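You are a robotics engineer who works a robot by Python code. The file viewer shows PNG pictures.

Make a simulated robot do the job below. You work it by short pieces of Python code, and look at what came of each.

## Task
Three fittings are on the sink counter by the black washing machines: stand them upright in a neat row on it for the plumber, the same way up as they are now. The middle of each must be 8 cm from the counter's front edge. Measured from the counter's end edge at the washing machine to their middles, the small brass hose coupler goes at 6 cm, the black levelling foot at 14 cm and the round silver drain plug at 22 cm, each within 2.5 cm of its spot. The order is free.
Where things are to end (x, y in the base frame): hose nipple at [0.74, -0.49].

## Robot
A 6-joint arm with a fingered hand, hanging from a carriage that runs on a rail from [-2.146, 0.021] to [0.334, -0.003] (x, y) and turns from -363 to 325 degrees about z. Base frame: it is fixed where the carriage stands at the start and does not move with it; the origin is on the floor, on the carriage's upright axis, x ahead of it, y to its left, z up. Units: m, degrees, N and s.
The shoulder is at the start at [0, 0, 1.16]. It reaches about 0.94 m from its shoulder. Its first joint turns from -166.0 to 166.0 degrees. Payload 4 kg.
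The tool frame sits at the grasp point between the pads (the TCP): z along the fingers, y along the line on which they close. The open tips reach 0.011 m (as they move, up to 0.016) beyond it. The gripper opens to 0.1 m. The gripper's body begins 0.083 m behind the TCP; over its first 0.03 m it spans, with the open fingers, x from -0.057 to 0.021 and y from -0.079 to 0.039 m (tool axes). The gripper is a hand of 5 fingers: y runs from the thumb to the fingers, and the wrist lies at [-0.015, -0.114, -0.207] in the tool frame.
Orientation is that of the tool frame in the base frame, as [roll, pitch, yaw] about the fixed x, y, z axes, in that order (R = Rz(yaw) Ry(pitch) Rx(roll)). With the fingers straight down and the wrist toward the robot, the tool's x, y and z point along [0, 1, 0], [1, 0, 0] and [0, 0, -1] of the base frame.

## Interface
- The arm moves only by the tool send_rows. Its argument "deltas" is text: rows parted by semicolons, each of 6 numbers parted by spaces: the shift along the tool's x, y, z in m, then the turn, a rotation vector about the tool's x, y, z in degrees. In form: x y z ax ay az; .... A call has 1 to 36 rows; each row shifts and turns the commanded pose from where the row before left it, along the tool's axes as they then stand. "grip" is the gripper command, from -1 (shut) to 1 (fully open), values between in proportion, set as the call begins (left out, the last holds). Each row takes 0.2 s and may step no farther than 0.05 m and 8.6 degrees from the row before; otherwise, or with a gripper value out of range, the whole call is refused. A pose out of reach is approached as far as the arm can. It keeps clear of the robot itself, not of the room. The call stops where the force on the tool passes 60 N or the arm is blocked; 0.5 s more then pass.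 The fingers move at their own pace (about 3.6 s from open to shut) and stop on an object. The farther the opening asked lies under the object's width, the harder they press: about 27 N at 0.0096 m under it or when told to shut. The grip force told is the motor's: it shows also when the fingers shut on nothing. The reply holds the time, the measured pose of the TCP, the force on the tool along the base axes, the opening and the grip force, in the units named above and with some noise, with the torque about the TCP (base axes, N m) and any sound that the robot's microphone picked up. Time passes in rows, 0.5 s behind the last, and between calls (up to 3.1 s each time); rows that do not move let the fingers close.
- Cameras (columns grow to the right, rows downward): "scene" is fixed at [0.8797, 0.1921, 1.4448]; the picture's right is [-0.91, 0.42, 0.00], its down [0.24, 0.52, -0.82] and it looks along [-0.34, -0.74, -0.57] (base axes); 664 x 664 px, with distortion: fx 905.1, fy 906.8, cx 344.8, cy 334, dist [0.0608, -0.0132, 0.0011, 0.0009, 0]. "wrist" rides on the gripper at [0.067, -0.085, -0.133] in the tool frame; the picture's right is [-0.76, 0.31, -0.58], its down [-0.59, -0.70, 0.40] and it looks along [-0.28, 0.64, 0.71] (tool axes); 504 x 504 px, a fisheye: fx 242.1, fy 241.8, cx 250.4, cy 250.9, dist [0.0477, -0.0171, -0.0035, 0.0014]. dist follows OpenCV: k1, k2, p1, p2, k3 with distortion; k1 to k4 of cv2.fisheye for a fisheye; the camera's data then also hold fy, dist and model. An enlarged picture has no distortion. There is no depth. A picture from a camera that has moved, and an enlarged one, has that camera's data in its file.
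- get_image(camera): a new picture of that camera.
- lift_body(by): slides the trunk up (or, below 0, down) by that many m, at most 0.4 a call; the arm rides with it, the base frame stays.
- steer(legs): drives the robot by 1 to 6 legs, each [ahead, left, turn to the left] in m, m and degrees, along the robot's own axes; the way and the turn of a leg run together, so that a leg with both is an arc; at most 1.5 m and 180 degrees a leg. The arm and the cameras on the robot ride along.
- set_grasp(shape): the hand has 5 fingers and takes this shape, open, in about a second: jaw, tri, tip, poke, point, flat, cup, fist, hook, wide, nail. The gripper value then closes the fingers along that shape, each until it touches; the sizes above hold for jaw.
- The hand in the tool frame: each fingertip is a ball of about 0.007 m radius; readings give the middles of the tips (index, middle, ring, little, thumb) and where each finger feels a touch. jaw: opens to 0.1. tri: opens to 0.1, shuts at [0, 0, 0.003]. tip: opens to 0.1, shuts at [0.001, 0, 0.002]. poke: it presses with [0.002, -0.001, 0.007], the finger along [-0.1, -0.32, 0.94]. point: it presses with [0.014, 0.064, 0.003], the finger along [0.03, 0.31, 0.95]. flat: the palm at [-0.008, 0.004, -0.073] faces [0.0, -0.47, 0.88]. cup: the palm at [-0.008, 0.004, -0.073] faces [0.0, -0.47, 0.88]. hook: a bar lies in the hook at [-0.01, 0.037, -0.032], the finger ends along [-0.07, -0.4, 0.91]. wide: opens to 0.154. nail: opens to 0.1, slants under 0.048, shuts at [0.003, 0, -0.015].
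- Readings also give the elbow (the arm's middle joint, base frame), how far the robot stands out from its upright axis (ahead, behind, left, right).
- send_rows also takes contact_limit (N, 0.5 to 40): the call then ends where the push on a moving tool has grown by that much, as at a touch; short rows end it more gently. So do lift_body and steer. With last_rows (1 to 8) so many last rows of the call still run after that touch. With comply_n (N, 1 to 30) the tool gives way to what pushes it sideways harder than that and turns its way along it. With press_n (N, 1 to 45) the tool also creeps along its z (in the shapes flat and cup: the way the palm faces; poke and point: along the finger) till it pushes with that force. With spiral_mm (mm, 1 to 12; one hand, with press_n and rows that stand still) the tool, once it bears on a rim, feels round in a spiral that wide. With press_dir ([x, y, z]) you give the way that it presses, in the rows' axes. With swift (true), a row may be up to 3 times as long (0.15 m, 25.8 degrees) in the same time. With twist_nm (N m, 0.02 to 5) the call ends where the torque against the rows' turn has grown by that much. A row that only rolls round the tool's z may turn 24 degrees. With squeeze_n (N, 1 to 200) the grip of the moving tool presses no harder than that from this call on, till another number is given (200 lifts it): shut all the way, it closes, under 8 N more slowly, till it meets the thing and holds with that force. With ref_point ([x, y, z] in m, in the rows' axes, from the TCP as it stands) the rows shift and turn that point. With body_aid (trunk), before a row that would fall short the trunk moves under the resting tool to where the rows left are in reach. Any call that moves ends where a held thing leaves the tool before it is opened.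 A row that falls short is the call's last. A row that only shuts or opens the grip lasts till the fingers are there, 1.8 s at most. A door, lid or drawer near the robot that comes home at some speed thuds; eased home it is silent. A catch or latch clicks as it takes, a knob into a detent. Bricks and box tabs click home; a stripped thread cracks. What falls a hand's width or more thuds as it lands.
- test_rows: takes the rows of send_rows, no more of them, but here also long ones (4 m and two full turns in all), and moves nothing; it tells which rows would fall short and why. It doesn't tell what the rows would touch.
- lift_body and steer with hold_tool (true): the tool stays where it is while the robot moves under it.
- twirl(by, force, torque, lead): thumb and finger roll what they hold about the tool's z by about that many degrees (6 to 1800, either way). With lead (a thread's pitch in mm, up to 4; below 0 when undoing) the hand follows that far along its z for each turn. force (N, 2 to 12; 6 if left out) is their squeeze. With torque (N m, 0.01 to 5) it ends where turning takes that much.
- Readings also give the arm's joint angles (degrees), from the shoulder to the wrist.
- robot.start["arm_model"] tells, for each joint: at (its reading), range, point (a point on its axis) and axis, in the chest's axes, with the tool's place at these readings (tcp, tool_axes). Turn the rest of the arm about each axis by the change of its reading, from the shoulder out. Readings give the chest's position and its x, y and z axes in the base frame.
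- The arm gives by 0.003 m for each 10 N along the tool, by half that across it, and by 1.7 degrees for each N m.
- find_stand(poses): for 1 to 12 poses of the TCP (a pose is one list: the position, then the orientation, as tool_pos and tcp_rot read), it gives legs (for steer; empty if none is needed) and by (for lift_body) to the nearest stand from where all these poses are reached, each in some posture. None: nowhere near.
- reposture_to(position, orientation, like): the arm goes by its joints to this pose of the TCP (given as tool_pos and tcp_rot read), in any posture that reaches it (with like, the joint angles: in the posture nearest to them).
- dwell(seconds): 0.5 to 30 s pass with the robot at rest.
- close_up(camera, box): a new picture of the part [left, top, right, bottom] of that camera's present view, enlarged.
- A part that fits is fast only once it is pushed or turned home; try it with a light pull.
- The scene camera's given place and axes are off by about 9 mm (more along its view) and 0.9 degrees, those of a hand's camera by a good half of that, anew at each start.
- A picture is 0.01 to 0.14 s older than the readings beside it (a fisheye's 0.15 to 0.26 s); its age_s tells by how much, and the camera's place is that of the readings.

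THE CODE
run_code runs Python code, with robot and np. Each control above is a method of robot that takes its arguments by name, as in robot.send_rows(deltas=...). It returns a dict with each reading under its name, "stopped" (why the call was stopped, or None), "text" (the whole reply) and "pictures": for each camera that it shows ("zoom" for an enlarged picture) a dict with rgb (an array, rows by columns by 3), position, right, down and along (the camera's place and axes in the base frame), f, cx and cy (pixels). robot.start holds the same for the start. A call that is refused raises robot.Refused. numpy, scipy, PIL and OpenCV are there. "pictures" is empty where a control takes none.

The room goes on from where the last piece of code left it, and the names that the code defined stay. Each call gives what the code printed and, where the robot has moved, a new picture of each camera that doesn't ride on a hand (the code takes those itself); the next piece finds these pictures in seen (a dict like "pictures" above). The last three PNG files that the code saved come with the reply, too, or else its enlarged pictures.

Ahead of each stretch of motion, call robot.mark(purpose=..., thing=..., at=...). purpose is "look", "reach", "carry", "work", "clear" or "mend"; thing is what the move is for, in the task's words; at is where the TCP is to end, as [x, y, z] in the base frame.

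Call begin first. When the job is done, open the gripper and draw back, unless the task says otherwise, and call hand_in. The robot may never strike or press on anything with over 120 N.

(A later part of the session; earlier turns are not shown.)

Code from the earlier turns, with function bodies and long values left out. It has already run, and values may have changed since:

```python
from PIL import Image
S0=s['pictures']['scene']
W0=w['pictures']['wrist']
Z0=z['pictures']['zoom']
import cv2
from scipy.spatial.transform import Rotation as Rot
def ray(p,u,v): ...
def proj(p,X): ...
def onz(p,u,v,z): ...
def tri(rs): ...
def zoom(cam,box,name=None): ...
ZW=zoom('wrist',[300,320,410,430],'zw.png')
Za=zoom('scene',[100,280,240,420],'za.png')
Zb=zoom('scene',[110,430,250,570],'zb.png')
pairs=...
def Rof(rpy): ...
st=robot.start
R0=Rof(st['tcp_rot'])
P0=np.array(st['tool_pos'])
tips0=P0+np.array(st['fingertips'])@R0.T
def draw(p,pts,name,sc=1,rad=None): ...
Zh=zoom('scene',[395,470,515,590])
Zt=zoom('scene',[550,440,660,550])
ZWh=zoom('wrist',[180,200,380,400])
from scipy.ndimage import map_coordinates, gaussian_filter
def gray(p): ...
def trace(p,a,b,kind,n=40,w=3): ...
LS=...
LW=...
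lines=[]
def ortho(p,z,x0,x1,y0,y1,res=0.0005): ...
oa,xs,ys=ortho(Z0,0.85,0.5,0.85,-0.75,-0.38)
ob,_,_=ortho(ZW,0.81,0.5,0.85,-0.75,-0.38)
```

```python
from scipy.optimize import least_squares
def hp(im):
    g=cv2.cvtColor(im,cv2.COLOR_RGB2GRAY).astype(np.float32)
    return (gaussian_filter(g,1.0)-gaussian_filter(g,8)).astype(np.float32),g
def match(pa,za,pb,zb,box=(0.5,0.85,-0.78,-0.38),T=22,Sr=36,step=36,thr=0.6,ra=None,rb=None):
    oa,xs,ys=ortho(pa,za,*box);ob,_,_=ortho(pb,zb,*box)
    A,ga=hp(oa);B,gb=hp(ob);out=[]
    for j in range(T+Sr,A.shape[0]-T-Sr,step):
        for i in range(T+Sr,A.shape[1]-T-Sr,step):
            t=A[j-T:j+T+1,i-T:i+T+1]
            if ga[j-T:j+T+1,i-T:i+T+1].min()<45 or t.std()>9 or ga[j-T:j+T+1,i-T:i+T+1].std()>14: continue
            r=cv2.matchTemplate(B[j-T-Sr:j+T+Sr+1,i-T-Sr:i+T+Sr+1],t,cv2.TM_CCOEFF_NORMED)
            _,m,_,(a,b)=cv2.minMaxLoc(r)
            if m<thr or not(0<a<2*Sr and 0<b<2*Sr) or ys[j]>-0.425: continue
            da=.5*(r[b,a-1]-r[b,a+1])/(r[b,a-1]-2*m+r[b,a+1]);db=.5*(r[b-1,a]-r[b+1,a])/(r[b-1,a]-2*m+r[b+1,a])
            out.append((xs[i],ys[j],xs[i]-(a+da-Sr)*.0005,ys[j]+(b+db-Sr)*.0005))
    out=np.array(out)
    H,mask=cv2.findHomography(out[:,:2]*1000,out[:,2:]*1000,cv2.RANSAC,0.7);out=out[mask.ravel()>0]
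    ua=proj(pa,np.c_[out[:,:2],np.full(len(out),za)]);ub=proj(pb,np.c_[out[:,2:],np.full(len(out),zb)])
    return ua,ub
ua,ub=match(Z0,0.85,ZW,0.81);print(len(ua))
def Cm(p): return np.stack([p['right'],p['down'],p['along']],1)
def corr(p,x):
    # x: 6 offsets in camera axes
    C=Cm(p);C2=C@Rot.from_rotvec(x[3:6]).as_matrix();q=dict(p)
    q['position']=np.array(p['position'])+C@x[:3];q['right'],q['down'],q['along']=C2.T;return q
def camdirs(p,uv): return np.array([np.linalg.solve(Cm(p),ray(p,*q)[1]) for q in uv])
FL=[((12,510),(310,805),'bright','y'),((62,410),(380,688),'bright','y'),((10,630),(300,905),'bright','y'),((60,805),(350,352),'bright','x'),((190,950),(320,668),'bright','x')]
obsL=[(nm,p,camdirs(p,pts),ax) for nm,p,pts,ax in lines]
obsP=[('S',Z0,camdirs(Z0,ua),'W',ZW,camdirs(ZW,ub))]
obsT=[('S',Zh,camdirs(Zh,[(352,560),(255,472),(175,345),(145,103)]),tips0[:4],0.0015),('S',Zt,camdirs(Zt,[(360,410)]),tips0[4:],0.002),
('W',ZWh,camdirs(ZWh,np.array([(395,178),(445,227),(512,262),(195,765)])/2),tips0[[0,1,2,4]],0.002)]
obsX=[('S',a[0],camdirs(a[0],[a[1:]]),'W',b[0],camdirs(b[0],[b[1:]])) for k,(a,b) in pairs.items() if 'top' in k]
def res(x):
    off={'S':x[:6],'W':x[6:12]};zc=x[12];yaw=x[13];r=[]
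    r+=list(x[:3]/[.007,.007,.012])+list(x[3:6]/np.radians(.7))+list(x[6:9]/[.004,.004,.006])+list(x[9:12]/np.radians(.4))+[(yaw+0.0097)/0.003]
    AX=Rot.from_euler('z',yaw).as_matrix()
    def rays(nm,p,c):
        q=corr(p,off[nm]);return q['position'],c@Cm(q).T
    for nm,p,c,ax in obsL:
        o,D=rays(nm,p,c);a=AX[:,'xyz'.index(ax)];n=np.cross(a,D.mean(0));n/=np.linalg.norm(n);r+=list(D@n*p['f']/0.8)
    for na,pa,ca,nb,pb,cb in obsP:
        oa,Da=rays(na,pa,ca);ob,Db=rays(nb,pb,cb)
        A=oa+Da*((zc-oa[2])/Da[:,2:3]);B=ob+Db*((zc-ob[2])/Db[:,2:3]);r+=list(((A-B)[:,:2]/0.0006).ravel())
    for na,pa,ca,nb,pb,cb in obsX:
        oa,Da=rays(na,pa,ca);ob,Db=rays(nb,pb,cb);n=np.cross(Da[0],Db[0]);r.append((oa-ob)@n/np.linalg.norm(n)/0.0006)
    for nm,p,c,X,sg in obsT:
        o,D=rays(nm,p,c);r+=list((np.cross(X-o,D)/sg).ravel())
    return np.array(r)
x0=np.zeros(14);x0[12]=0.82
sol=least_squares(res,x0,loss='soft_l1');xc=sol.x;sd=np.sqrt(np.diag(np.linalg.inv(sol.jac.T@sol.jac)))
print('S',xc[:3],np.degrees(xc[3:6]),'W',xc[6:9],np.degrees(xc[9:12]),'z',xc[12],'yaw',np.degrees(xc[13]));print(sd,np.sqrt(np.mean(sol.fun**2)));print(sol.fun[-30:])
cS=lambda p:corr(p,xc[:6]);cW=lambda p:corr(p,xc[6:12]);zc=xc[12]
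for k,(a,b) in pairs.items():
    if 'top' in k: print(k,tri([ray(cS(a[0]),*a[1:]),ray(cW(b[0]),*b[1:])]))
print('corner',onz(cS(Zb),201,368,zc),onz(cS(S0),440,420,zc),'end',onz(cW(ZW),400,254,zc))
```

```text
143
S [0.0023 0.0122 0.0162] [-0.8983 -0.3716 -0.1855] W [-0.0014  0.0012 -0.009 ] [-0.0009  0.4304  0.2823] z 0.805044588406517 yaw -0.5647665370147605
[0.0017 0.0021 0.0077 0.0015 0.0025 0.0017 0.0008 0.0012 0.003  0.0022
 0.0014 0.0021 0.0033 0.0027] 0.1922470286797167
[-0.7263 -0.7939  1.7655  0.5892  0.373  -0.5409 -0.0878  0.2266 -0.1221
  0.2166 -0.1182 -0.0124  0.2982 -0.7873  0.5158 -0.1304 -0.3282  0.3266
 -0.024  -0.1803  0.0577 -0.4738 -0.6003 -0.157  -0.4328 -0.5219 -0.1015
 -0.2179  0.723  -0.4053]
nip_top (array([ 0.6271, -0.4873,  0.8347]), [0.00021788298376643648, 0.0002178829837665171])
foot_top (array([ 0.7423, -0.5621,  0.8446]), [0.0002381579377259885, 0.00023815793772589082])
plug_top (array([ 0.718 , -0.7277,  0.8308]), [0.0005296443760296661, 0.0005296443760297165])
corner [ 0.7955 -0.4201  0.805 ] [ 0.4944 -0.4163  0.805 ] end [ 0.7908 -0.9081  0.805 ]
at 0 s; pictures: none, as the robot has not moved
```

```python
AM=robot.start['arm_model'];AT=np.array(AM['at']);RG=np.array(AM['range']);PT=np.array(AM['point']);AXS=np.array(AM['axis'])
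TA=np.array(AM['tool_axes']);print(TA,R0)
J=[0,1,3,4,5,6]
def fk(q):
    R=np.eye(3);t=np.zeros(3);pts=[]
    for i in range(7):
        pts.append(R@PT[i]+t)
        if i==2: continue
        Ri=Rot.from_rotvec(AXS[i]/np.linalg.norm(AXS[i])*np.radians(q[i]-AT[i])).as_matrix()
        t=t+R@(PT[i]-Ri@PT[i]);R=R@Ri
    return R@np.array(AM['tcp'])+t,R@Rot.from_matrix(TA.T).as_matrix(),np.array(pts)
def ik(P,R,chest,head=0,q0=None):
    Rc=Rot.from_euler('z',head,degrees=True).as_matrix();Pl=Rc.T@(np.array(P)-chest);Rl=Rc.T@R
    if q0 is None: q0=AT.copy();q0[0]=-np.degrees(np.arctan2(Pl[1],Pl[0]));q0[5]=-80;q0[3]=60
    def f(v):
        q=np.zeros(7);q[J]=v;p,r,_=fk(q);return np.r_[(p-Pl)*1000,Rot.from_matrix(r@Rl.T).as_rotvec()*200]
    s=least_squares(f,np.clip(np.array(q0)[J],RG[J,0]+.01,RG[J,1]-.01),bounds=(RG[J,0],RG[J,1]))
    q=np.zeros(7);q[J]=s.x;return q,np.linalg.norm(s.fun),fk(q)[2]@Rc.T+chest
def Rt(yaw,lean=0,tilt=0):
    # yaw: heading of tool y; lean: wrist toward tool +x; tilt: wrist further back
    B=np.array([[0,1,0],[1,0,0],[0,0,-1.]])
    return Rot.from_euler('z',yaw,degrees=True).as_matrix()@B@Rot.from_euler('x',-tilt,degrees=True).as_matrix()@Rot.from_euler('y',-lean,degrees=True).as_matrix()
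WR=np.array([-0.015,-0.114,-0.207]);CAM=np.array([0.067,-0.085,-0.133])
print(Rt(0,15,0)@WR,Rt(0,0,15)@WR)
G={'nip':[0.627,-0.487,0.833],'nipT':[0.737,-0.494,0.833],'foot':[0.742,-0.562,0.84],'footT':[0.657,-0.493,0.84],'plug':[0.718,-0.728,0.833],'plugT':[0.577,-0.492,0.833]}
for ch in([0.32,0,1.16],[0.32,0,1.10]):
  for ypt in((-55,7,0),(-55,10,8),(-45,15,5),(-60,7,15)):
    print(ch,ypt)
    for k,P in G.items():
        q,e,pts=ik(P,Rt(*ypt),np.array(ch));print('  ',k,q.round(0),round(e,1),'elbow',pts[3].round(3))
print('spout',tri([ray(cS(S0),486,128),ray(cW(W0),765/2,949/2)]))
print('tap base',onz(cS(S0),316,243,zc),'lever end',tri([ray(cS(S0),298,255),ray(cW(W0),780/2,901/2)]))
print('fridge corner',onz(cS(S0),611,237,zc))
print('machine edge floor',onz(cW(W0),326/2,650/2,0.0))
o1,d1=ray(cS(S0),95,280);o2,d2=ray(cW(W0),440,185);t=np.linalg.solve(np.c_[d1[:2],-d2[:2]],(o2-o1)[:2]);print('machine edge',o1+t[0]*d1)
print('back',onz(cS(S0),90,221,zc),'sink',onz(cS(S0),404,385,zc),onz(cS(S0),325,280,zc))
print(robot.find_stand(poses=[list(P)+list(Rot.from_matrix(Rt(-55,10,8)).as_euler('xyz',degrees=True)) for P in G.values()])['text'])
```

```text
[[ 0.0009  1.     -0.0011]
 [ 1.     -0.0009 -0.0007]
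 [-0.0007 -0.0011 -1.    ]] [[ 0.0017  1.     -0.    ]
 [ 1.     -0.0017 -0.0017]
 [-0.0017 -0.     -1.    ]]
[-0.114   0.0391  0.2038] [-0.1637 -0.015   0.1704]
[0.32, 0, 1.16] (-55, 7, 0)
   nip [ 61.  27.   0. 107. -20. -96.  12.] 0.0 elbow [ 0.418 -0.174  0.845]
   nipT [ 57.  44.   0.  82. -74. -93.  69.] 13.4 elbow [ 0.478 -0.239  0.921]
   foot [ 46.  49.   0.  68.  52. -76. -48.] 0.0 elbow [ 0.532 -0.218  0.944]
   footT [ 59.  31.   0. 102. -31. -96.  23.] 0.0 elbow [ 0.434 -0.191  0.86 ]
   plug [ 61.  74.   0.  12.   2. -46. -11.] 16.3 elbow [ 0.497 -0.322  1.094]
   plugT [ 54.  28.   0. 106.  84. -86. -88.] 35.1 elbow [ 0.442 -0.17   0.851]
[0.32, 0, 1.16] (-55, 10, 8)
   nip [ 46.  29.   0. 106.  84. -76. -84.] 10.7 elbow [ 0.469 -0.153  0.854]
   nipT [ 38.  38.   0.  87.  73. -69. -65.] 0.0 elbow [ 0.526 -0.158  0.892]
   foot [ 45.  43.   0.  77.  48. -69. -45.] 0.0 elbow [ 0.519 -0.195  0.912]
   footT [ 44.  33.   0. 101.  84. -74. -82.] 7.6 elbow [ 0.489 -0.162  0.869]
   plug [ 60.  68.   0.  22.   6. -44. -14.] 0.0 elbow [ 0.498 -0.311  1.058]
   plugT [ 52.  26.   0. 111.  84. -80. -88.] 14.0 elbow [ 0.441 -0.154  0.843]
[0.32, 0, 1.16] (-45, 15, 5)
   nip [ 63.  24.   0. 110. -36. -90.  14.] 0.0 elbow [ 0.405 -0.164  0.836]
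   nipT [ 38.  39.   0.  87.  71. -73. -74.] 0.0 elbow [ 0.526 -0.163  0.895]
   foot [ 46.  43.   0.  77.  41. -73. -50.] 0.0 elbow [ 0.514 -0.2    0.912]
   footT [ 63.  32.   0. 102. -66. -90.  44.] 0.0 elbow [ 0.424 -0.202  0.864]
   plug [ 61.  73.   0.  12.   1. -41. -22.] 1.8 elbow [ 0.497 -0.321  1.089]
   plugT [ 62.  19.   0. 115.   2. -90. -24.] 0.0 elbow [ 0.394 -0.14   0.822]
[0.32, 0, 1.16] (-60, 7, 15)
   nip [ 45.  24.   0. 111.  74. -72. -68.] 0.0 elbow [ 0.453 -0.133  0.838]
   nipT [ 37.  32.   0.  93.  64. -64. -50.] 0.0 elbow [ 0.504 -0.139  0.867]
   foot [ 44.  38.   0.  83.  44. -63. -35.] 0.0 elbow [ 0.503 -0.179  0.889]
   footT [ 43.  28.   0. 106.  73. -70. -65.] 0.0 elbow [ 0.471 -0.14   0.849]
   plug [ 60.  59.   0.  39.   8. -45. -10.] 0.0 elbow [ 0.489 -0.291  0.998]
   plugT [ 51.  22.   0. 116.  73. -77. -71.] 0.0 elbow [ 0.428 -0.133  0.829]
[0.32, 0, 1.1] (-55, 7, 0)
   nip [  59.   32.    0.  110.  -12. -105.    4.] 0.0 elbow [ 0.438 -0.198  0.806]
   nipT [ 54.  44.   0.  90. -46. -99.  42.] 0.0 elbow [ 0.489 -0.229  0.858]
   foot [ 44.  58.   0.  64.  73. -78. -68.] 0.0 elbow [ 0.558 -0.234  0.934]
   footT [  57.   36.    0.  105.  -18. -104.   11.] 0.0 elbow [ 0.453 -0.208  0.821]
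   plug [ 61.  79.   0.  12.   3. -52. -11.] 10.5 elbow [ 0.499 -0.326  1.066]
   plugT [  63.   30.    0.  114.   -2. -106.   -9.] 0.0 elbow [ 0.418 -0.194  0.797]
[0.32, 0, 1.1] (-55, 10, 8)
   nip [ 47.  31.   0. 111.  84. -78. -86.] 37.7 elbow [ 0.473 -0.163  0.802]
   nipT [ 38.  44.   0.  89.  84. -70. -78.] 13.4 elbow [ 0.547 -0.175  0.861]
   foot [ 43.  50.   0.  76.  67. -72. -63.] 0.0 elbow [ 0.546 -0.212  0.892]
   footT [ 44.  35.   0. 105.  84. -76. -84.] 34.4 elbow [ 0.495 -0.171  0.818]
   plug [ 60.  68.   0.  33.   8. -55. -16.] 0.0 elbow [ 0.499 -0.31   0.995]
   plugT [ 64.  25.   0. 119. -10. -98.  -2.] 0.0 elbow [ 0.403 -0.171  0.779]
[0.32, 0, 1.1] (-45, 15, 5)
   nip [ 59.  28.   0. 114. -15. -98.  -5.] 0.0 elbow [ 0.428 -0.18   0.792]
   nipT [ 38.  45.   0.  87.  84. -74. -89.] 13.6 elbow [ 0.548 -0.181  0.866]
   foot [ 44.  51.   0.  76.  63. -76. -71.] 0.0 elbow [ 0.544 -0.216  0.894]
   footT [ 58.  32.   0. 109. -24. -98.   5.] 0.0 elbow [ 0.442 -0.194  0.806]
   plug [ 61.  71.   0.  28.   1. -55. -22.] 0.0 elbow [ 0.495 -0.318  1.013]
   plugT [  63.   26.    0.  118.    1. -100.  -23.] 0.0 elbow [ 0.41  -0.173  0.782]
[0.32, 0, 1.1] (-60, 7, 15)
   nip [ 64.  27.   0. 117. -55. -93.  48.] 0.0 elbow [ 0.408 -0.184  0.787]
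   nipT [ 36.  41.   0.  94.  84. -66. -72.] 0.0 elbow [ 0.541 -0.161  0.846]
   foot [ 43.  44.   0.  84.  59. -68. -51.] 0.0 elbow [ 0.531 -0.195  0.862]
   footT [ 62.  33.   0. 110. -70. -94.  64.] 0.0 elbow [ 0.429 -0.208  0.81 ]
   plug [ 60.  60.   0.  46.  10. -53. -12.] 0.0 elbow [ 0.493 -0.294  0.949]
   plugT [ 66.  21.   0. 122. -23. -91.  15.] 0.0 elbow [ 0.387 -0.154  0.767]
spout (array([ 0.4952, -0.3672,  1.0715]), [0.0658780320826753, 0.06587803208267533])
tap base [ 0.4701 -0.803   0.805 ] lever end (array([ 0.5406, -0.688 ,  0.867 ]), [0.0006812942304281588, 0.0006812942304284108])
fridge corner [ 0.0981 -0.6501  0.805 ]
machine edge floor [ 0.8438 -0.2432  0.    ]
machine edge [ 0.8263 -0.2524  1.1581]
back [ 0.736  -0.9904  0.805 ] sink [ 0.5019 -0.4824  0.805 ] [ 0.496  -0.7122  0.805 ]
legs: None
by: None
at 0 s; pictures: scene
```

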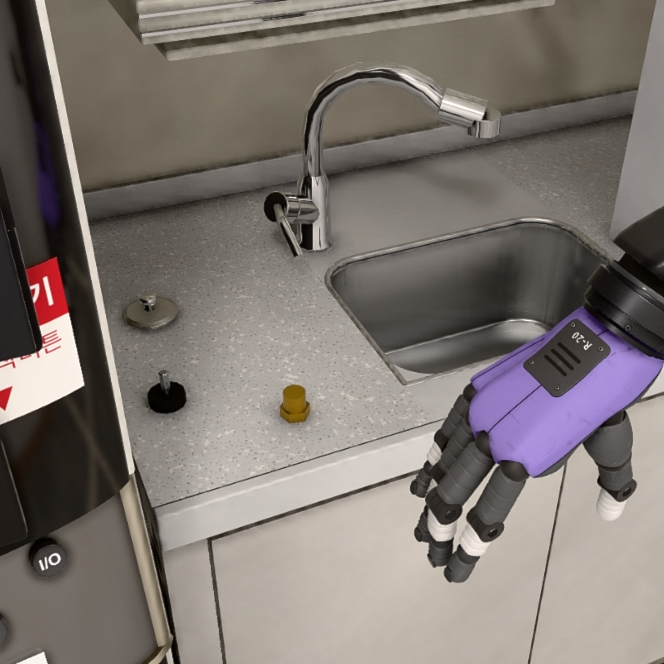

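```python
robot.mark(purpose='reach',thing='small brass hose coupler',at=[0.627,-0.487,0.833])
r=robot.steer(legs=[[0.33,0.10,-49]],contact_limit=15)
print(r['text'])
last=r
W1=robot.get_image(camera='wrist')['pictures']['wrist']
Image.fromarray(W1['rgb']).resize((1008,1008),Image.LANCZOS).save('w1.png')
```

```text
time: 7.3
tool_pos: [0.6489, -0.5427, 1.0055]
tcp_rot: [-180.0, 0.1, 40.4]
contact_force: [-0.7, 0.5, -0.1]
wrist_torque: [0.02, 0.06, 0.0]
gripper_width: 0.0998
grip_force: 0.1
shape: jaw
fingertips: [[0.0057, 0.0556, 0.0002], [-0.0106, 0.0568, 0.0045], [-0.0274, 0.0574, 0.0003], [-0.0431, 0.0526, -0.0213], [0.0004, -0.0587, 0.003]]
joint angles: [11.2, 51.4, 0.0, 96.7, 17.5, -112.5, -25.2]
elbow: [0.4874, -0.2735, 0.958]
trunk travel left (down, up): [-0.433, 0.167]
robot x, y, heading: [0.3287, -0.0028, -49.5]
stands out: [0.687, 0.094, 0.094, 0.175]
chest position: [0.3314, -0.0035, 1.159]
chest axes: [[0.6501, -0.7598, -0.0001], [0.7598, 0.6501, 0.0001], [0.0, -0.0002, 1.0]]
at 7 s; pictures: scene, w1.png
```

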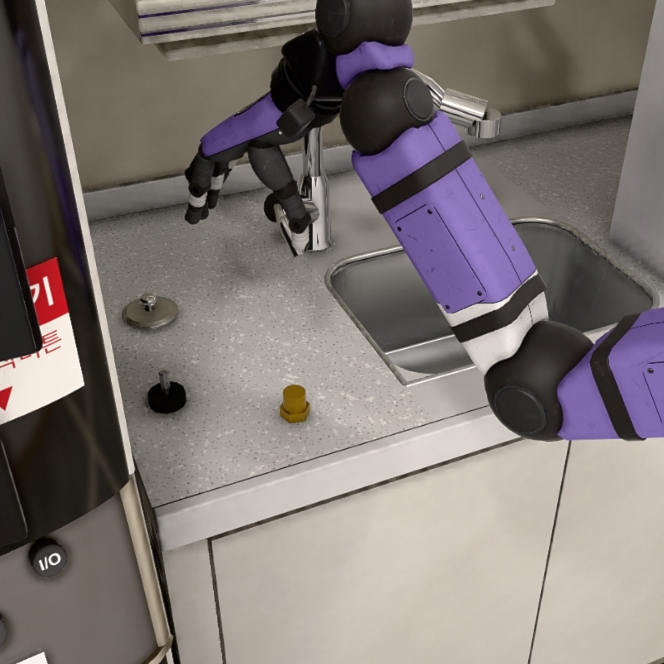

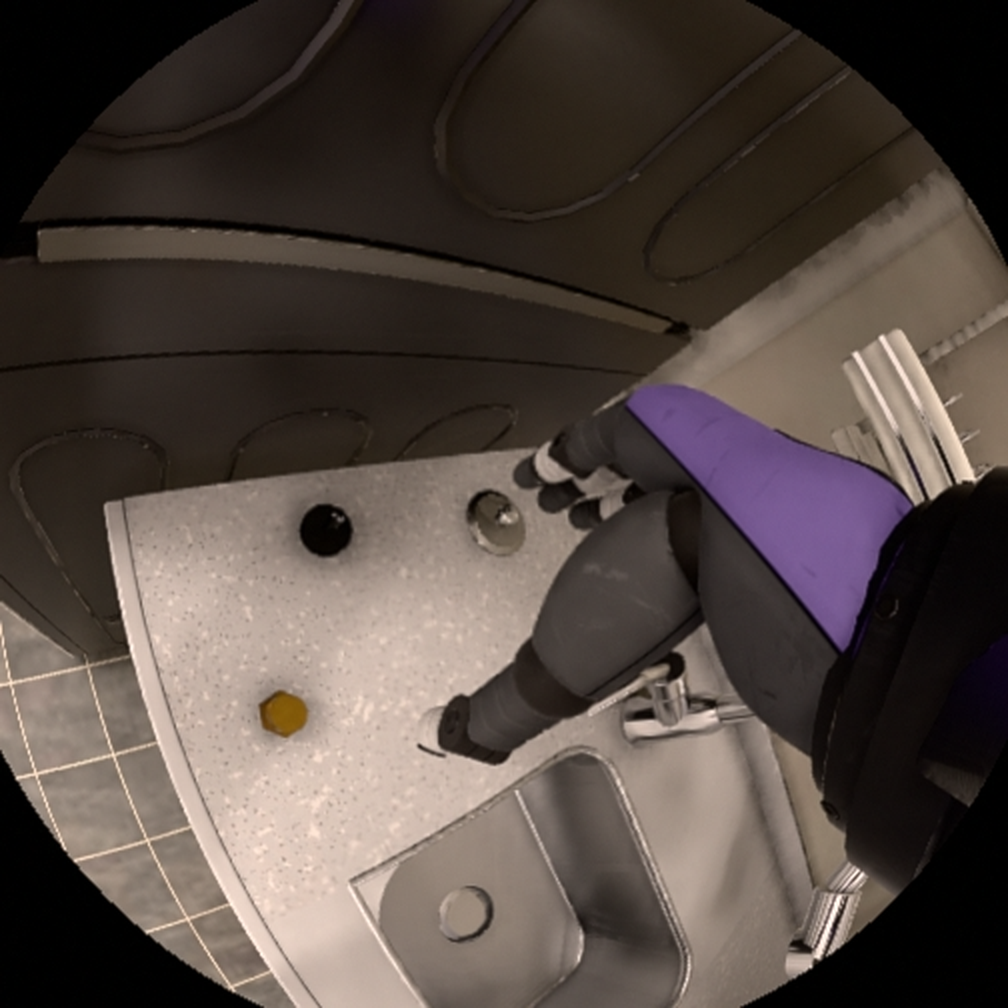

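```python
ZW1=zoom('wrist',[45,205,275,435],'zw1.png')
ZW1n=zoom('wrist',[100,315,184,399],'zw1n.png')
ZW1f=zoom('wrist',[140,195,280,335],'zw1f.png')
for pa,na,ca in((Z0,'S',cS),(ZW,'W',cW)):
    ua,ub=match(ca(pa),zc,cW(ZW1),zc);print(len(ua))
    obsP.append((na,pa,camdirs(pa,ua),'W',ZW1,camdirs(ZW1,ub)))
def refit():
    global xc,zc,sol
    sol=least_squares(res,xc,loss='soft_l1');xc=sol.x;zc=xc[12];sd=np.sqrt(np.diag(np.linalg.inv(sol.jac.T@sol.jac)))
    print('S',xc[:3],np.degrees(xc[3:6]),'W',xc[6:9],np.degrees(xc[9:12]),'z',xc[12],'yaw',np.degrees(xc[13]));print(sd,np.sqrt(np.mean(sol.fun**2)))
refit()
for k,(a,b) in pairs.items():
    if 'top' in k: print(k,tri([ray(cS(a[0]),*a[1:]),ray(cW(b[0]),*b[1:])]))
print('shelf',tri([ray(cS(S0),141,43),ray(cW(W1),843/2,364/2)]),tri([ray(cS(S0),168,60),ray(cW(W1),832/2,432/2)]))
print('spout',tri([ray(cS(S0),486,128),ray(cW(W1),803/2,960/2)]))
print('corner',onz(cW(W1),105/2,505/2,zc),onz(cW(W1),124/2,499/2,zc),onz(cW(W1),295/2,1005/2,zc))
```

```text
121
142
S [0.0009 0.0092 0.0101] [-1.0397 -0.2779 -0.1204] W [-0.0021  0.0016 -0.0123] [0.1518 0.4348 0.3557] z 0.8032552095468898 yaw -0.7363290539363906
[0.0012 0.001  0.0021 0.0007 0.0012 0.0009 0.0006 0.001  0.0011 0.0009
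 0.0007 0.001  0.0011 0.0018] 0.23605164322092442
nip_top (array([ 0.6265, -0.4899,  0.8329]), [0.0002456276791205544, 0.00024562767912049535])
foot_top (array([ 0.7428, -0.5653,  0.8432]), [0.00023729149721082626, 0.00023729149721089574])
plug_top (array([ 0.7181, -0.7315,  0.8294]), [0.0005665864902634437, 0.0005665864902633563])
shelf (array([ 0.6841, -0.7335,  1.1274]), [0.0007373756186356326, 0.0007373756186360487]) (array([ 0.6537, -0.7553,  1.0988]), [0.0005254667358161467, 0.0005254667358160313])
spout (array([ 0.3086, -0.66  ,  0.9986]), [0.000823521819665398, 0.0008235218196653415])
corner [ 0.7941 -0.4088  0.8033] [ 0.7961 -0.4232  0.8033] [ 0.433  -0.4025  0.8033]
at 7 s; pictures: zw1.png, zw1n.png, zw1f.png
```

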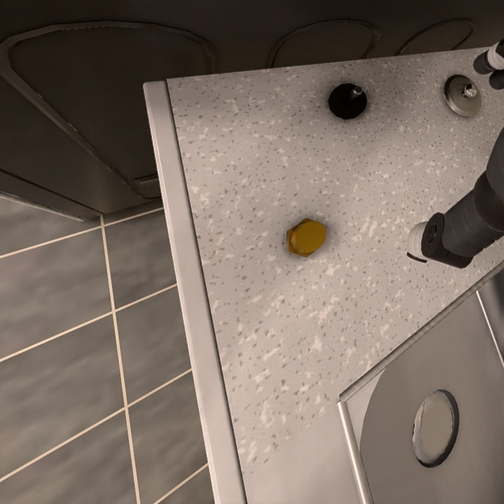

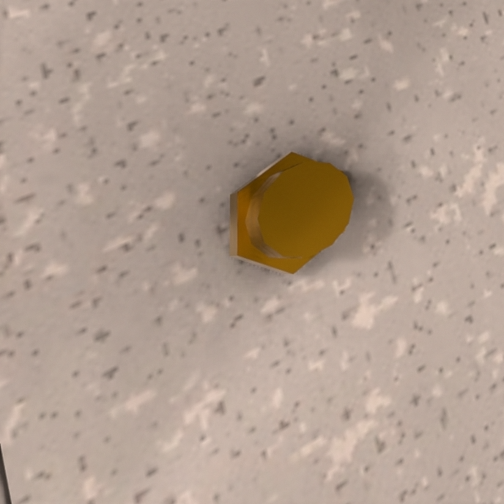

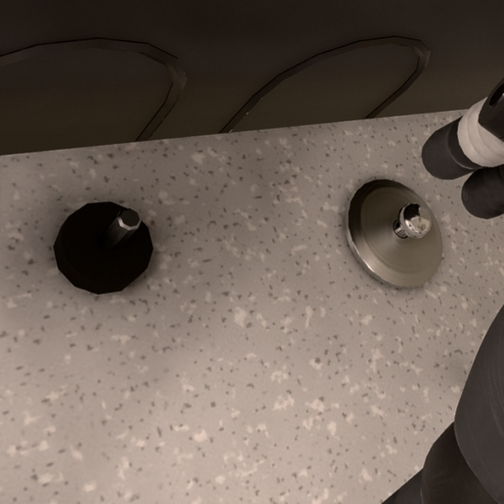

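```python
from scipy.interpolate import PchipInterpolator
from scipy.spatial.transform import Slerp
print('nip',tri([ray(cS(Z0),536.5,338),ray(cW(ZW),170.5,298.5),ray(cW(ZW1n),306,210)]))
print('foot',tri([ray(cS(Za),299.5,436),ray(cW(ZW),242.5,159),ray(cW(ZW1f),130,218)]))
print('plug',tri([ray(cS(Za),226,78),ray(cW(ZW),343,273),ray(cW(ZW1f),419,218)]))
CH=np.array(last['chest position']);HEAD=-49.45
def inplane(P,lean,tilt,q0,yaw0,q4=0):
    Rc=Rot.from_euler('z',HEAD,degrees=True).as_matrix();Pl=Rc.T@(np.array(P)-CH)
    def mk(v): return np.array([v[0],v[1],0,v[2],q4,v[3],v[4]])
    def f(v):
        p,r,_=fk(mk(v));return np.r_[(p-Pl)*1000,Rot.from_matrix(r@(Rc.T@Rt(v[5],lean,tilt)).T).as_rotvec()*200]
    s=least_squares(f,np.r_[np.array(q0)[[0,1,3,5,6]],yaw0]);return mk(s.x),s.x[5],np.linalg.norm(s.fun)
def ylt(R):
    return least_squares(lambda v:Rot.from_matrix(Rt(*v)@R.T).as_rotvec(),[-50,0,0]).x
def torows(P,R,poses):
    rows=[]
    for p,r in poses:
        rows.append(np.r_[R.T@(p-P),Rot.from_matrix(R.T@r).as_rotvec(degrees=True)]);P,R=p,r
    return rows
def txt(rows): return '; '.join(' '.join(f'{v:.5f}' for v in r) for r in rows)
def curve(pts,n):
    # rounded polyline, eased timing
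    pts=np.array(pts,float)
    for k in range(5):
        if len(pts)<3: break
        new=[pts[0]]
        for a,b in zip(pts[:-1],pts[1:]): new+=[.75*a+.25*b,.25*a+.75*b]
        pts=np.array(new+[pts[-1]])
    s=np.r_[0,np.cumsum(np.linalg.norm(np.diff(pts,axis=0),axis=1))];s/=s[-1]
    t=np.arange(1,n+1)/n;u=.5-.5*np.cos(np.pi*t);u=.85*u+.15*t
    return np.stack([np.interp(u,s,pts[:,i]) for i in range(3)],1),u
def plan(way,lean,tilt,n,show=True,turn=(0,0.85)):
    P=np.array(last['tool_pos']);R=Rof(last['tcp_rot']);q=np.array(last['joint angles']);y,l0,t0=ylt(R);q40=q[4]
    _,ym,_=inplane(P,l0,t0,q,y,q40);dy=y-ym
    ps,u=curve([P]+list(way),n);poses=[]
    for p,s in zip(ps,u):
        a=np.clip((s-turn[0])/(turn[1]-turn[0]),0,1);l=l0+(lean-l0)*a;t=t0+(tilt-t0)*a
        q,y,e=inplane(p,l,t,q,y,q40*max(0,1-s/0.6));poses.append((p,Rt(y+dy,l,t)))
        if show: print(p,round(y,1),q.round(0),round(e,2))
    print('dy',round(dy,2))
    rows=torows(P,R,poses);print('max',max(np.linalg.norm(r[:3]) for r in rows),max(np.linalg.norm(r[3:]) for r in rows))
    return rows,poses
GT=np.array([-0.0015,0,0.006])
def tcp_for(X,lean,tilt,g=None):
    g=GT if g is None else g;P=np.array(X,float)
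    for i in range(2):
        q,y,e=inplane(P,lean,tilt,[10,40,0,80,0,-80,0],-50);P=np.array(X)-Rt(y,lean,tilt)@g
    return P
def show(r):
    print('stopped',r['stopped']);print('\n'.join(l for l in r['text'].split('\n') if not l.startswith(('chest axes','stands','robot x','trunk','elbow','shape'))))
NIP=np.array([0.6265,-0.4899,0.825]);Pn=tcp_for(NIP,8,0);print(Pn)
rows,poses=plan([Pn+[0,0,0.09],Pn+[0,0,0.035]],8,0,10)
print(robot.test_rows(deltas=txt(rows))['text'])
```

```text
nip (array([ 0.6264, -0.4894,  0.8332]), [0.00035035136280182276, 0.00025815354362336107, 0.00023250682031287733])
foot (array([ 0.7427, -0.5654,  0.8432]), [0.0002468412947923221, 0.00023488647918602852, 5.641628460631819e-05])
plug (array([ 0.7178, -0.7332,  0.8286]), [0.0003302457616560849, 0.0010826078043742293, 0.0008281616661871616])
[ 0.6282 -0.4884  0.8307]
[ 0.6478 -0.5398  1.0009] -49.7 [  11.   50.    0.   98.   16. -113.  -24.] 0.0
[ 0.6454 -0.5336  0.9912] -50.1 [  11.   48.    0.  100.   14. -112.  -22.] 0.0
[ 0.642  -0.5246  0.9772] -50.6 [  11.   46.    0.  103.   11. -112.  -19.] 0.0
[ 0.6378 -0.5136  0.9601] -51.2 [  11.   42.    0.  106.    7. -111.  -16.] 0.0
[ 0.6336 -0.5025  0.9407] -51.8 [  10.   39.    0.  109.    3. -110.  -12.] 0.0
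[ 0.6302 -0.4935  0.9201] -51.5 [  10.   35.    0.  111.    0. -108.  -10.] 0.0
[ 0.6284 -0.4888  0.9   ] -49.7 [  10.   32.    0.  111.    0. -106.  -12.] 0.0
[ 0.6282 -0.4884  0.883 ] -48.8 [  10.   30.    0.  111.    0. -104.  -13.] 0.0
[ 0.6282 -0.4884  0.8713] -48.8 [  10.   29.    0.  111.    0. -102.  -13.] 0.0
[ 0.6282 -0.4884  0.8657] -48.8 [  10.   28.    0.  110.    0. -101.  -13.] 0.0
dy -0.11
max 0.022763455168907813 2.1928189758557863
every row is in reach
fingertips at the last pose, as now bent (base frame): [[0.669, -0.525, 0.865], [0.657, -0.538, 0.863], [0.645, -0.549, 0.87], [0.633, -0.554, 0.892], [0.59, -0.444, 0.863]]
at 7 s; pictures: scene
```

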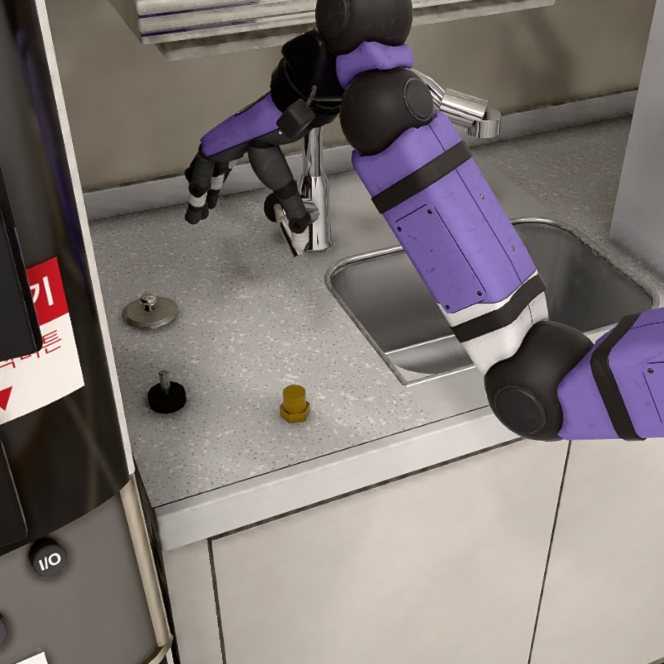

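```python
last=robot.send_rows(deltas=txt(rows),grip=0.0);show(last)
def tipsW(r=None):
    r=r or last;return np.array(r['tool_pos'])+np.array(r['fingertips'])@Rof(r['tcp_rot']).T
print(tipsW())
def look(X,n,hw=70,hs=70,extra=[]):
    W=robot.get_image(camera='wrist')['pictures']['wrist'];u,v=proj(cW(W),X)[0]
    zw=zoom('wrist',[u-hw,v-hw,u+hw,v+hw]);draw(cW(zw),np.vstack([X,tipsW()]+extra),f'{n}w.png',1.5)
    u,v=proj(cS(S0),X)[0];zs=zoom('scene',[u-hs,v-hs-20,u+hs,v+hs-20]);draw(cS(zs),np.vstack([X,tipsW()]+extra),f'{n}s.png')
    return W,zw,zs
W2,zw2,zs2=look([0.6264,-0.4894,0.8332],'a',90)
```

```text
stopped None
time: 9.6
tool_pos: [0.6289, -0.4882, 0.8659]
tcp_rot: [-179.9, 7.7, 41.4]
contact_force: [0.3, -0.2, -0.6]
wrist_torque: [-0.03, 0.0, 0.02]
gripper_width: 0.0498
grip_force: 0.0
fingertips: [[0.0059, 0.0325, 0.0043], [-0.0106, 0.0317, 0.0026], [-0.0272, 0.0338, 0.0011], [-0.0424, 0.0339, -0.0133], [-0.0002, -0.0327, 0.0027]]
joint angles: [9.6, 28.5, 0.0, 110.1, 0.6, -101.0, -13.7]
joints allow a turn about the tool's z of: [0.0, 0.0]
chest position: [0.3313, -0.0036, 1.159]
[[ 0.6543 -0.5091  0.8608]
 [ 0.6417 -0.5192  0.8647]
 [ 0.6309 -0.5315  0.8684]
 [ 0.6211 -0.5403  0.8847]
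 [ 0.6069 -0.464   0.8633]]
at 10 s; pictures: scene, aw.png, as.png
```

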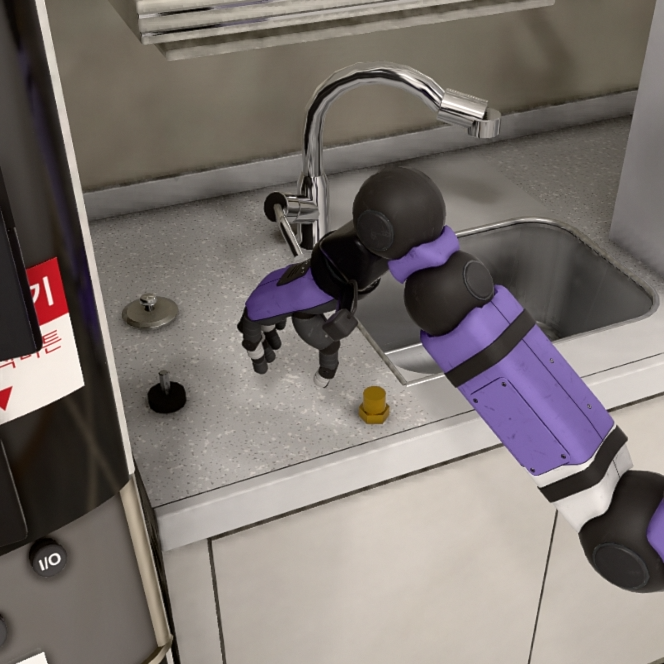

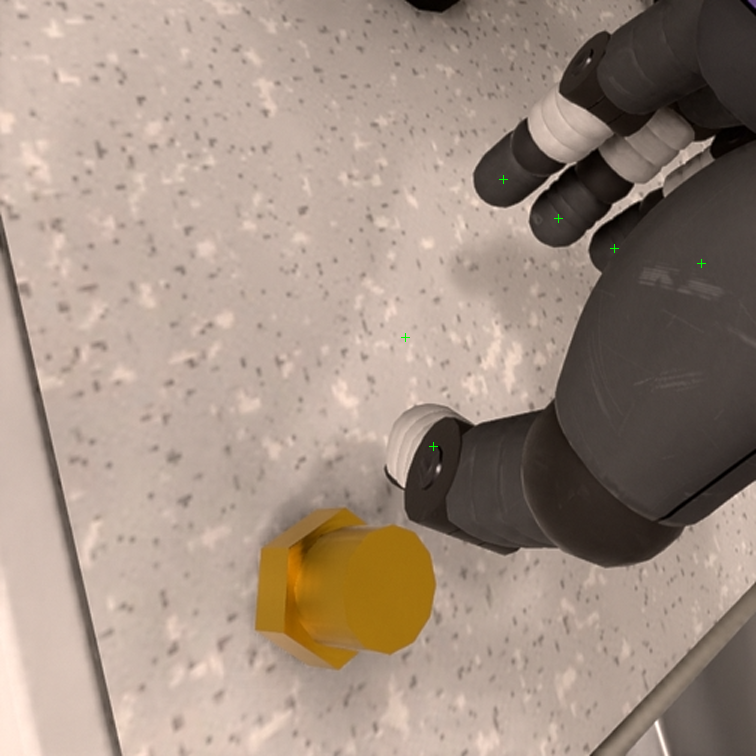

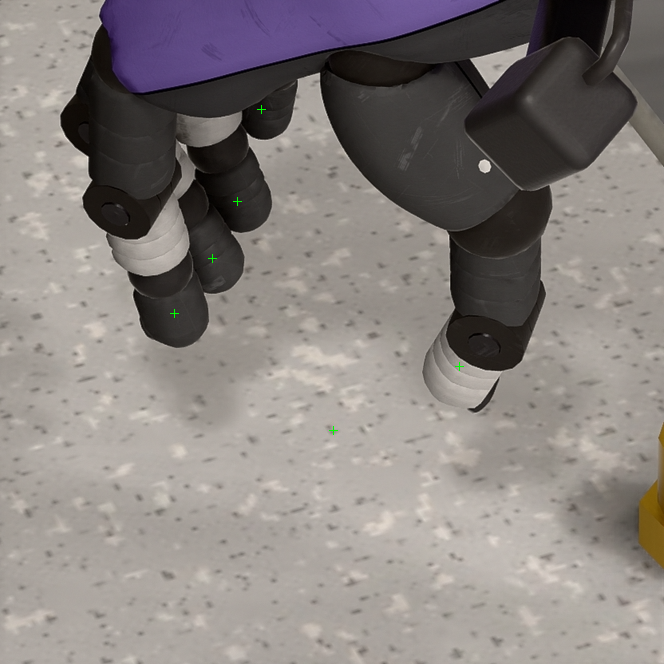

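```python
X=tri([ray(cS(S0),374,393),ray(cW(zw2),389/1.5,589/1.5)]);print(X)
W3,zw3,zs3=look(X[0],'b',50,50)
S1=robot.get_image(camera='scene')['pictures']['scene']
draw(cS(S1),[[0.7427,-0.5654,0.8432],[0.7178,-0.7332,0.8286],X[0]],'s1.png',2)
```

```text
(array([ 0.5659, -0.459 ,  0.8341]), [0.01459805101874182, 0.014598051018741943])
at 10 s; pictures: bw.png, bs.png, s1.png
```

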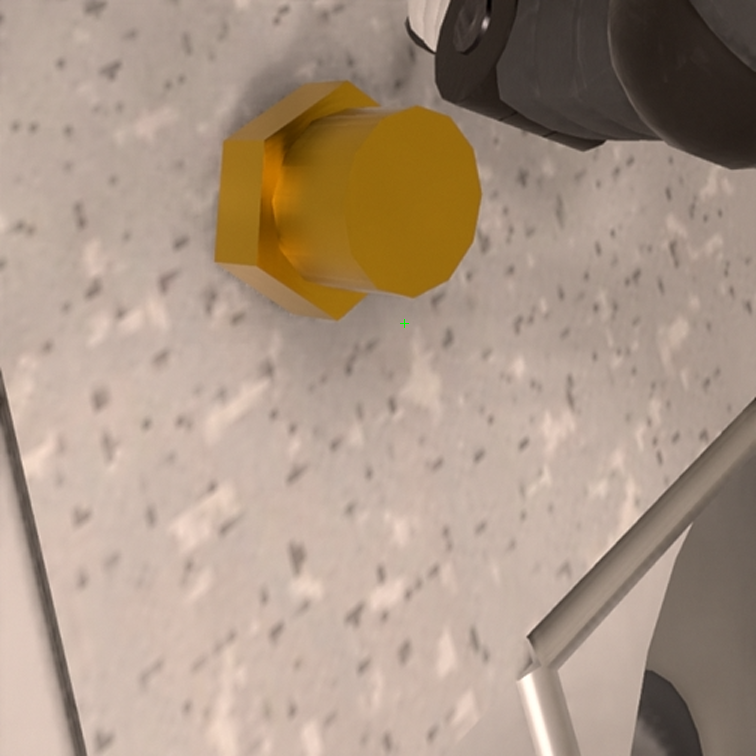

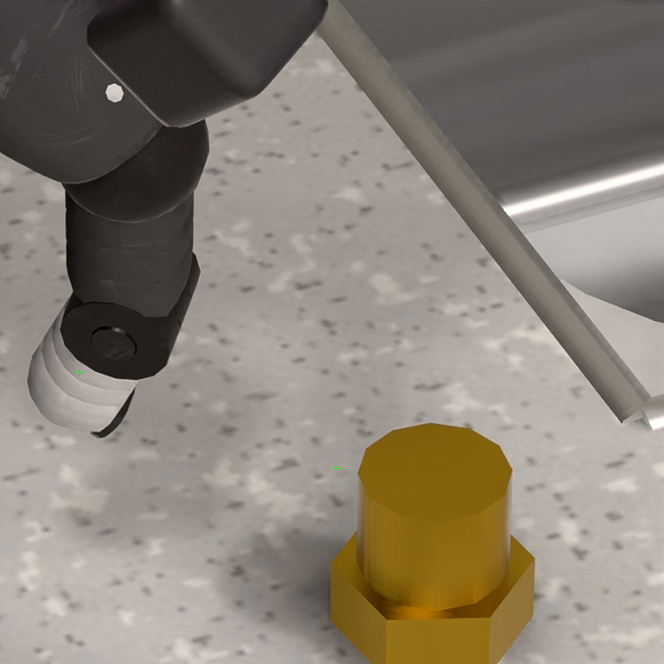

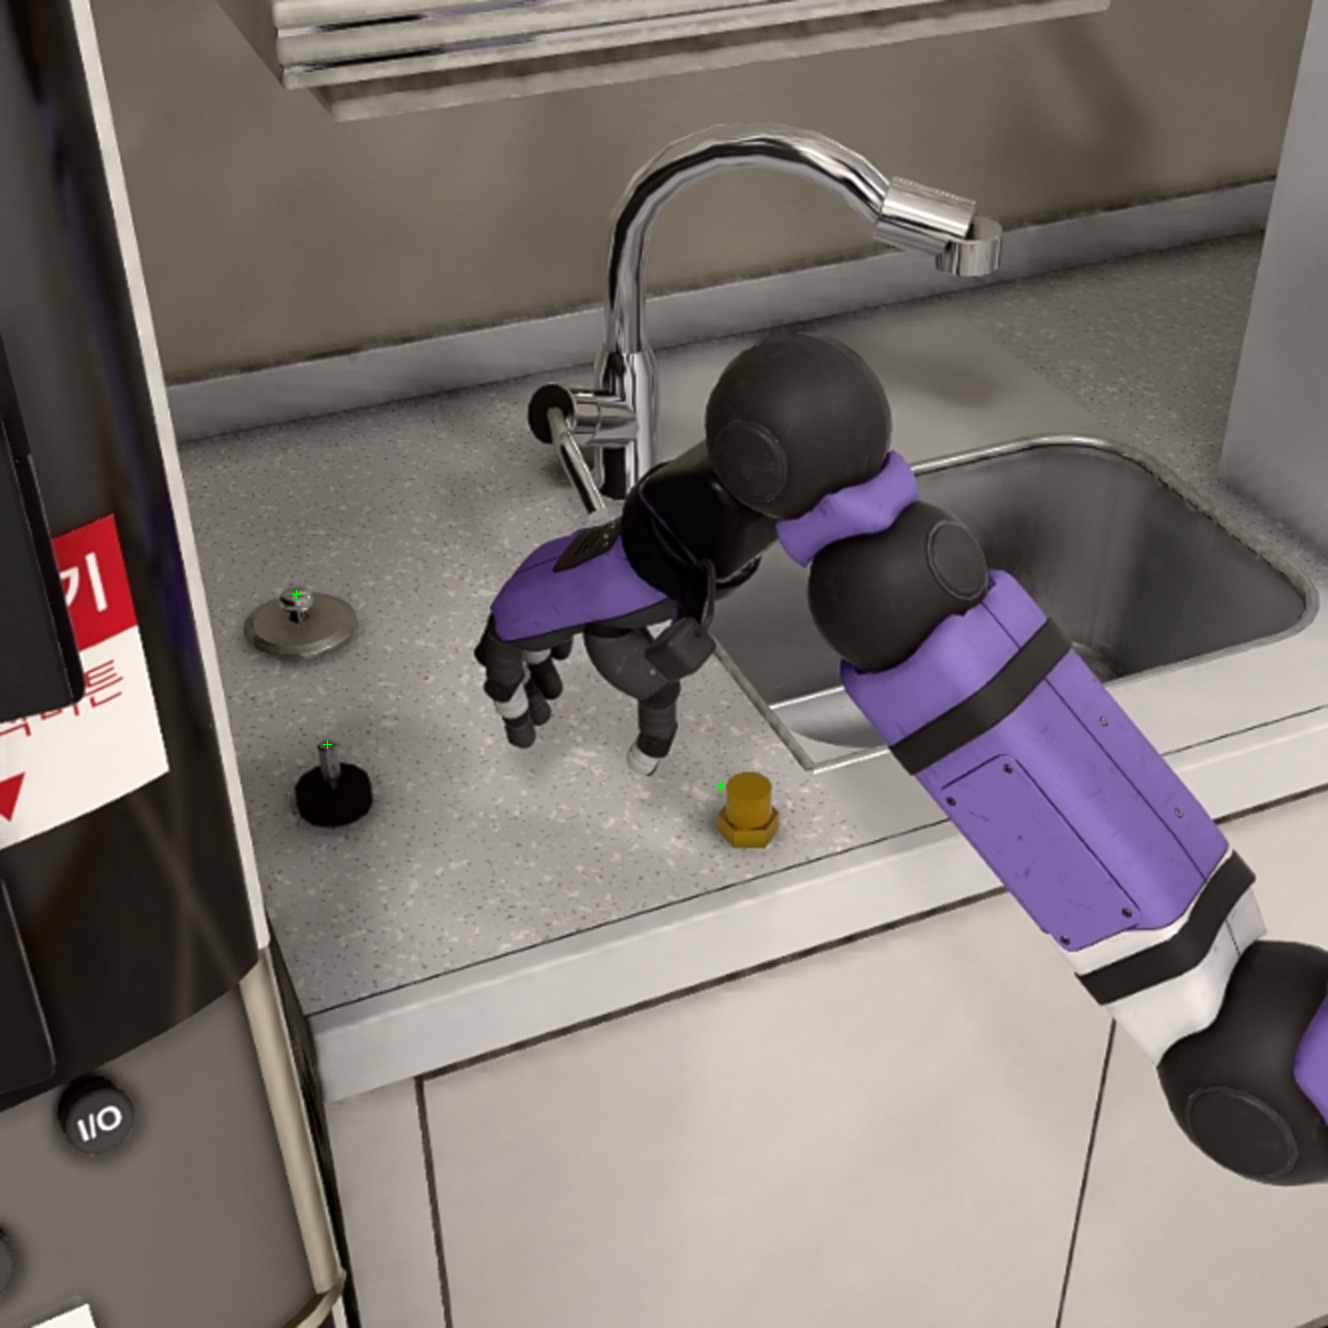

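```python
print('wrist',onz(cW(zw2),389/1.5,589/1.5,0.8332),onz(cW(zw3),415/1.5,201/1.5,0.8332),zw3['age_s'],'scene',onz(cS(zs3),435,472,0.8332),zs3['age_s'])
last=robot.dwell(seconds=0.5);show(last)
Xs=onz(cS(zs3),435,472,0.8332)
W4,zw4,zs4=look(Xs,'b',50,60)
```

```text
wrist [ 0.5787 -0.4662  0.8332] [ 0.5785 -0.4666  0.8332] 0.217 scene [ 0.5521 -0.4529  0.8332] 0.05
stopped None
time: 10.3
tool_pos: [0.6289, -0.4883, 0.8664]
tcp_rot: [-179.9, 7.7, 41.4]
contact_force: [0.7, 0.3, -0.2]
mean force: [-0.05, 0.24, 0.13]
wrist_torque: [0.01, 0.0, -0.01]
gripper_width: 0.0498
grip_force: 0.0
fingertips: [[0.0059, 0.0325, 0.0043], [-0.0106, 0.0317, 0.0026], [-0.0272, 0.0338, 0.0011], [-0.0424, 0.0339, -0.0133], [-0.0002, -0.0327, 0.0027]]
joint angles: [9.6, 28.5, 0.0, 110.2, 0.7, -101.0, -13.7]
chest position: [0.3314, -0.0036, 1.159]
at 10 s; pictures: scene, bw.png, bs.png
```

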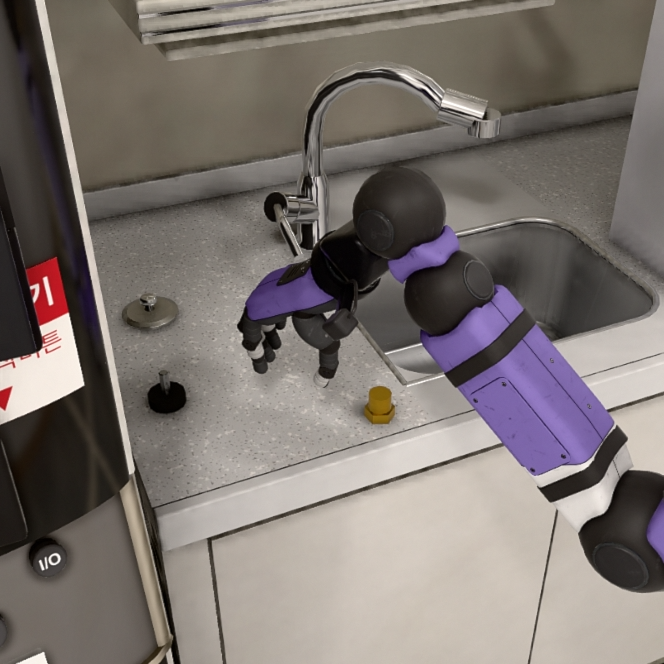

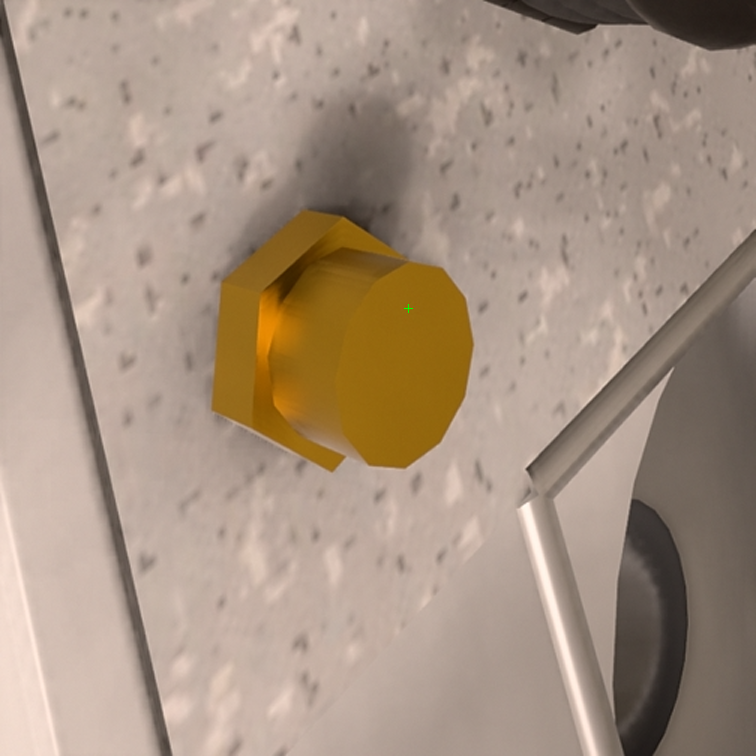

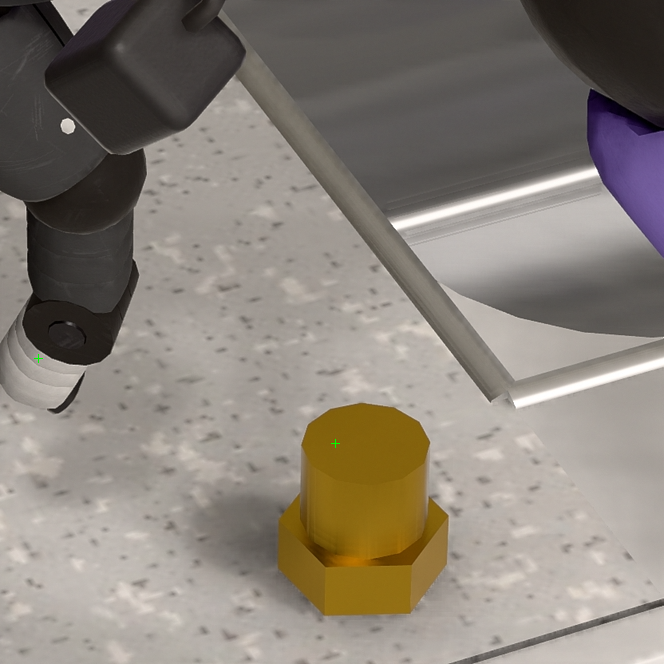

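```python
print(onz(cW(zw4),406/1.5,365/1.5,0.8332),onz(cS(zs4),365.5,443.5,0.8332))
X,e=tri([ray(cW(zw4),406/1.5,365/1.5),ray(cS(zs4),365.5,443.5)]);print(X,e)
GT=np.array([-0.0018,0,0.003])
NIP=np.array([X[0],X[1],0.8255]);Pn=tcp_for(NIP,2,0);print(Pn)
rows,poses=plan([Pn+[0.01,-0.005,0.042],Pn+[0,0,0.03],Pn],2,0,9)
print(robot.test_rows(deltas=txt(rows))['text'])
def clear(poses,objs,tips=None):
    tips=np.array(last['fingertips'] if tips is None else tips)
    for nm,(c,rad,top) in objs.items():
        m=[]
        for p,r in poses:
            T=p+tips@r.T;d=np.maximum(np.linalg.norm(T[:,:2]-c[:2],axis=1)-rad,0);h=np.maximum(T[:,2]-top,0);m.append((np.hypot(d,h)-0.008).min())
        print(nm,np.round(m,3))
clear(poses,{'nip':(NIP,0.012,0.8335)})
```

```text
[ 0.5458 -0.4504  0.8332] [ 0.5469 -0.4506  0.8332]
[ 0.5469 -0.4496  0.8343] [0.00047412039141255414, 0.000474120391412688]
[ 0.5486 -0.4488  0.8284]
[ 0.6243 -0.486   0.8667] -49.5 [  10.   28.    0.  111.    1. -102.  -13.] 0.0
[ 0.6144 -0.4812  0.8672] -51.0 [  11.   27.    0.  113.    1. -103.  -12.] 0.0
[ 0.6002 -0.4742  0.868 ] -53.2 [  12.   26.    0.  116.    0. -104.  -10.] 0.0
[ 0.5832 -0.4658  0.8689] -56.0 [  13.   24.    0.  119.    0. -106.   -8.] 0.0
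[ 0.5652 -0.457   0.8683] -59.0 [  15.   22.    0.  122.    0. -108.   -6.] 0.0
[ 0.5511 -0.45    0.8601] -61.6 [  16.   20.    0.  124.    0. -107.   -5.] 0.0
[ 0.5486 -0.4488  0.8446] -62.9 [  16.   18.    0.  124.    0. -105.   -3.] 0.0
[ 0.5486 -0.4488  0.8336] -62.9 [  16.   17.    0.  123.    0. -103.   -3.] 0.0
[ 0.5486 -0.4488  0.8284] -62.9 [  16.   16.    0.  123.    0. -102.   -3.] 0.0
dy 0.21
max 0.020027314486033423 3.196276757193592
every row is in reach
fingertips at the last pose, as now bent (base frame): [[0.568, -0.474, 0.824], [0.553, -0.482, 0.825], [0.539, -0.49, 0.828], [0.526, -0.498, 0.843], [0.533, -0.419, 0.825]]
nip [0.046 0.039 0.03  0.026 0.025 0.022 0.014 0.013 0.013]
at 10 s; pictures: scene
```

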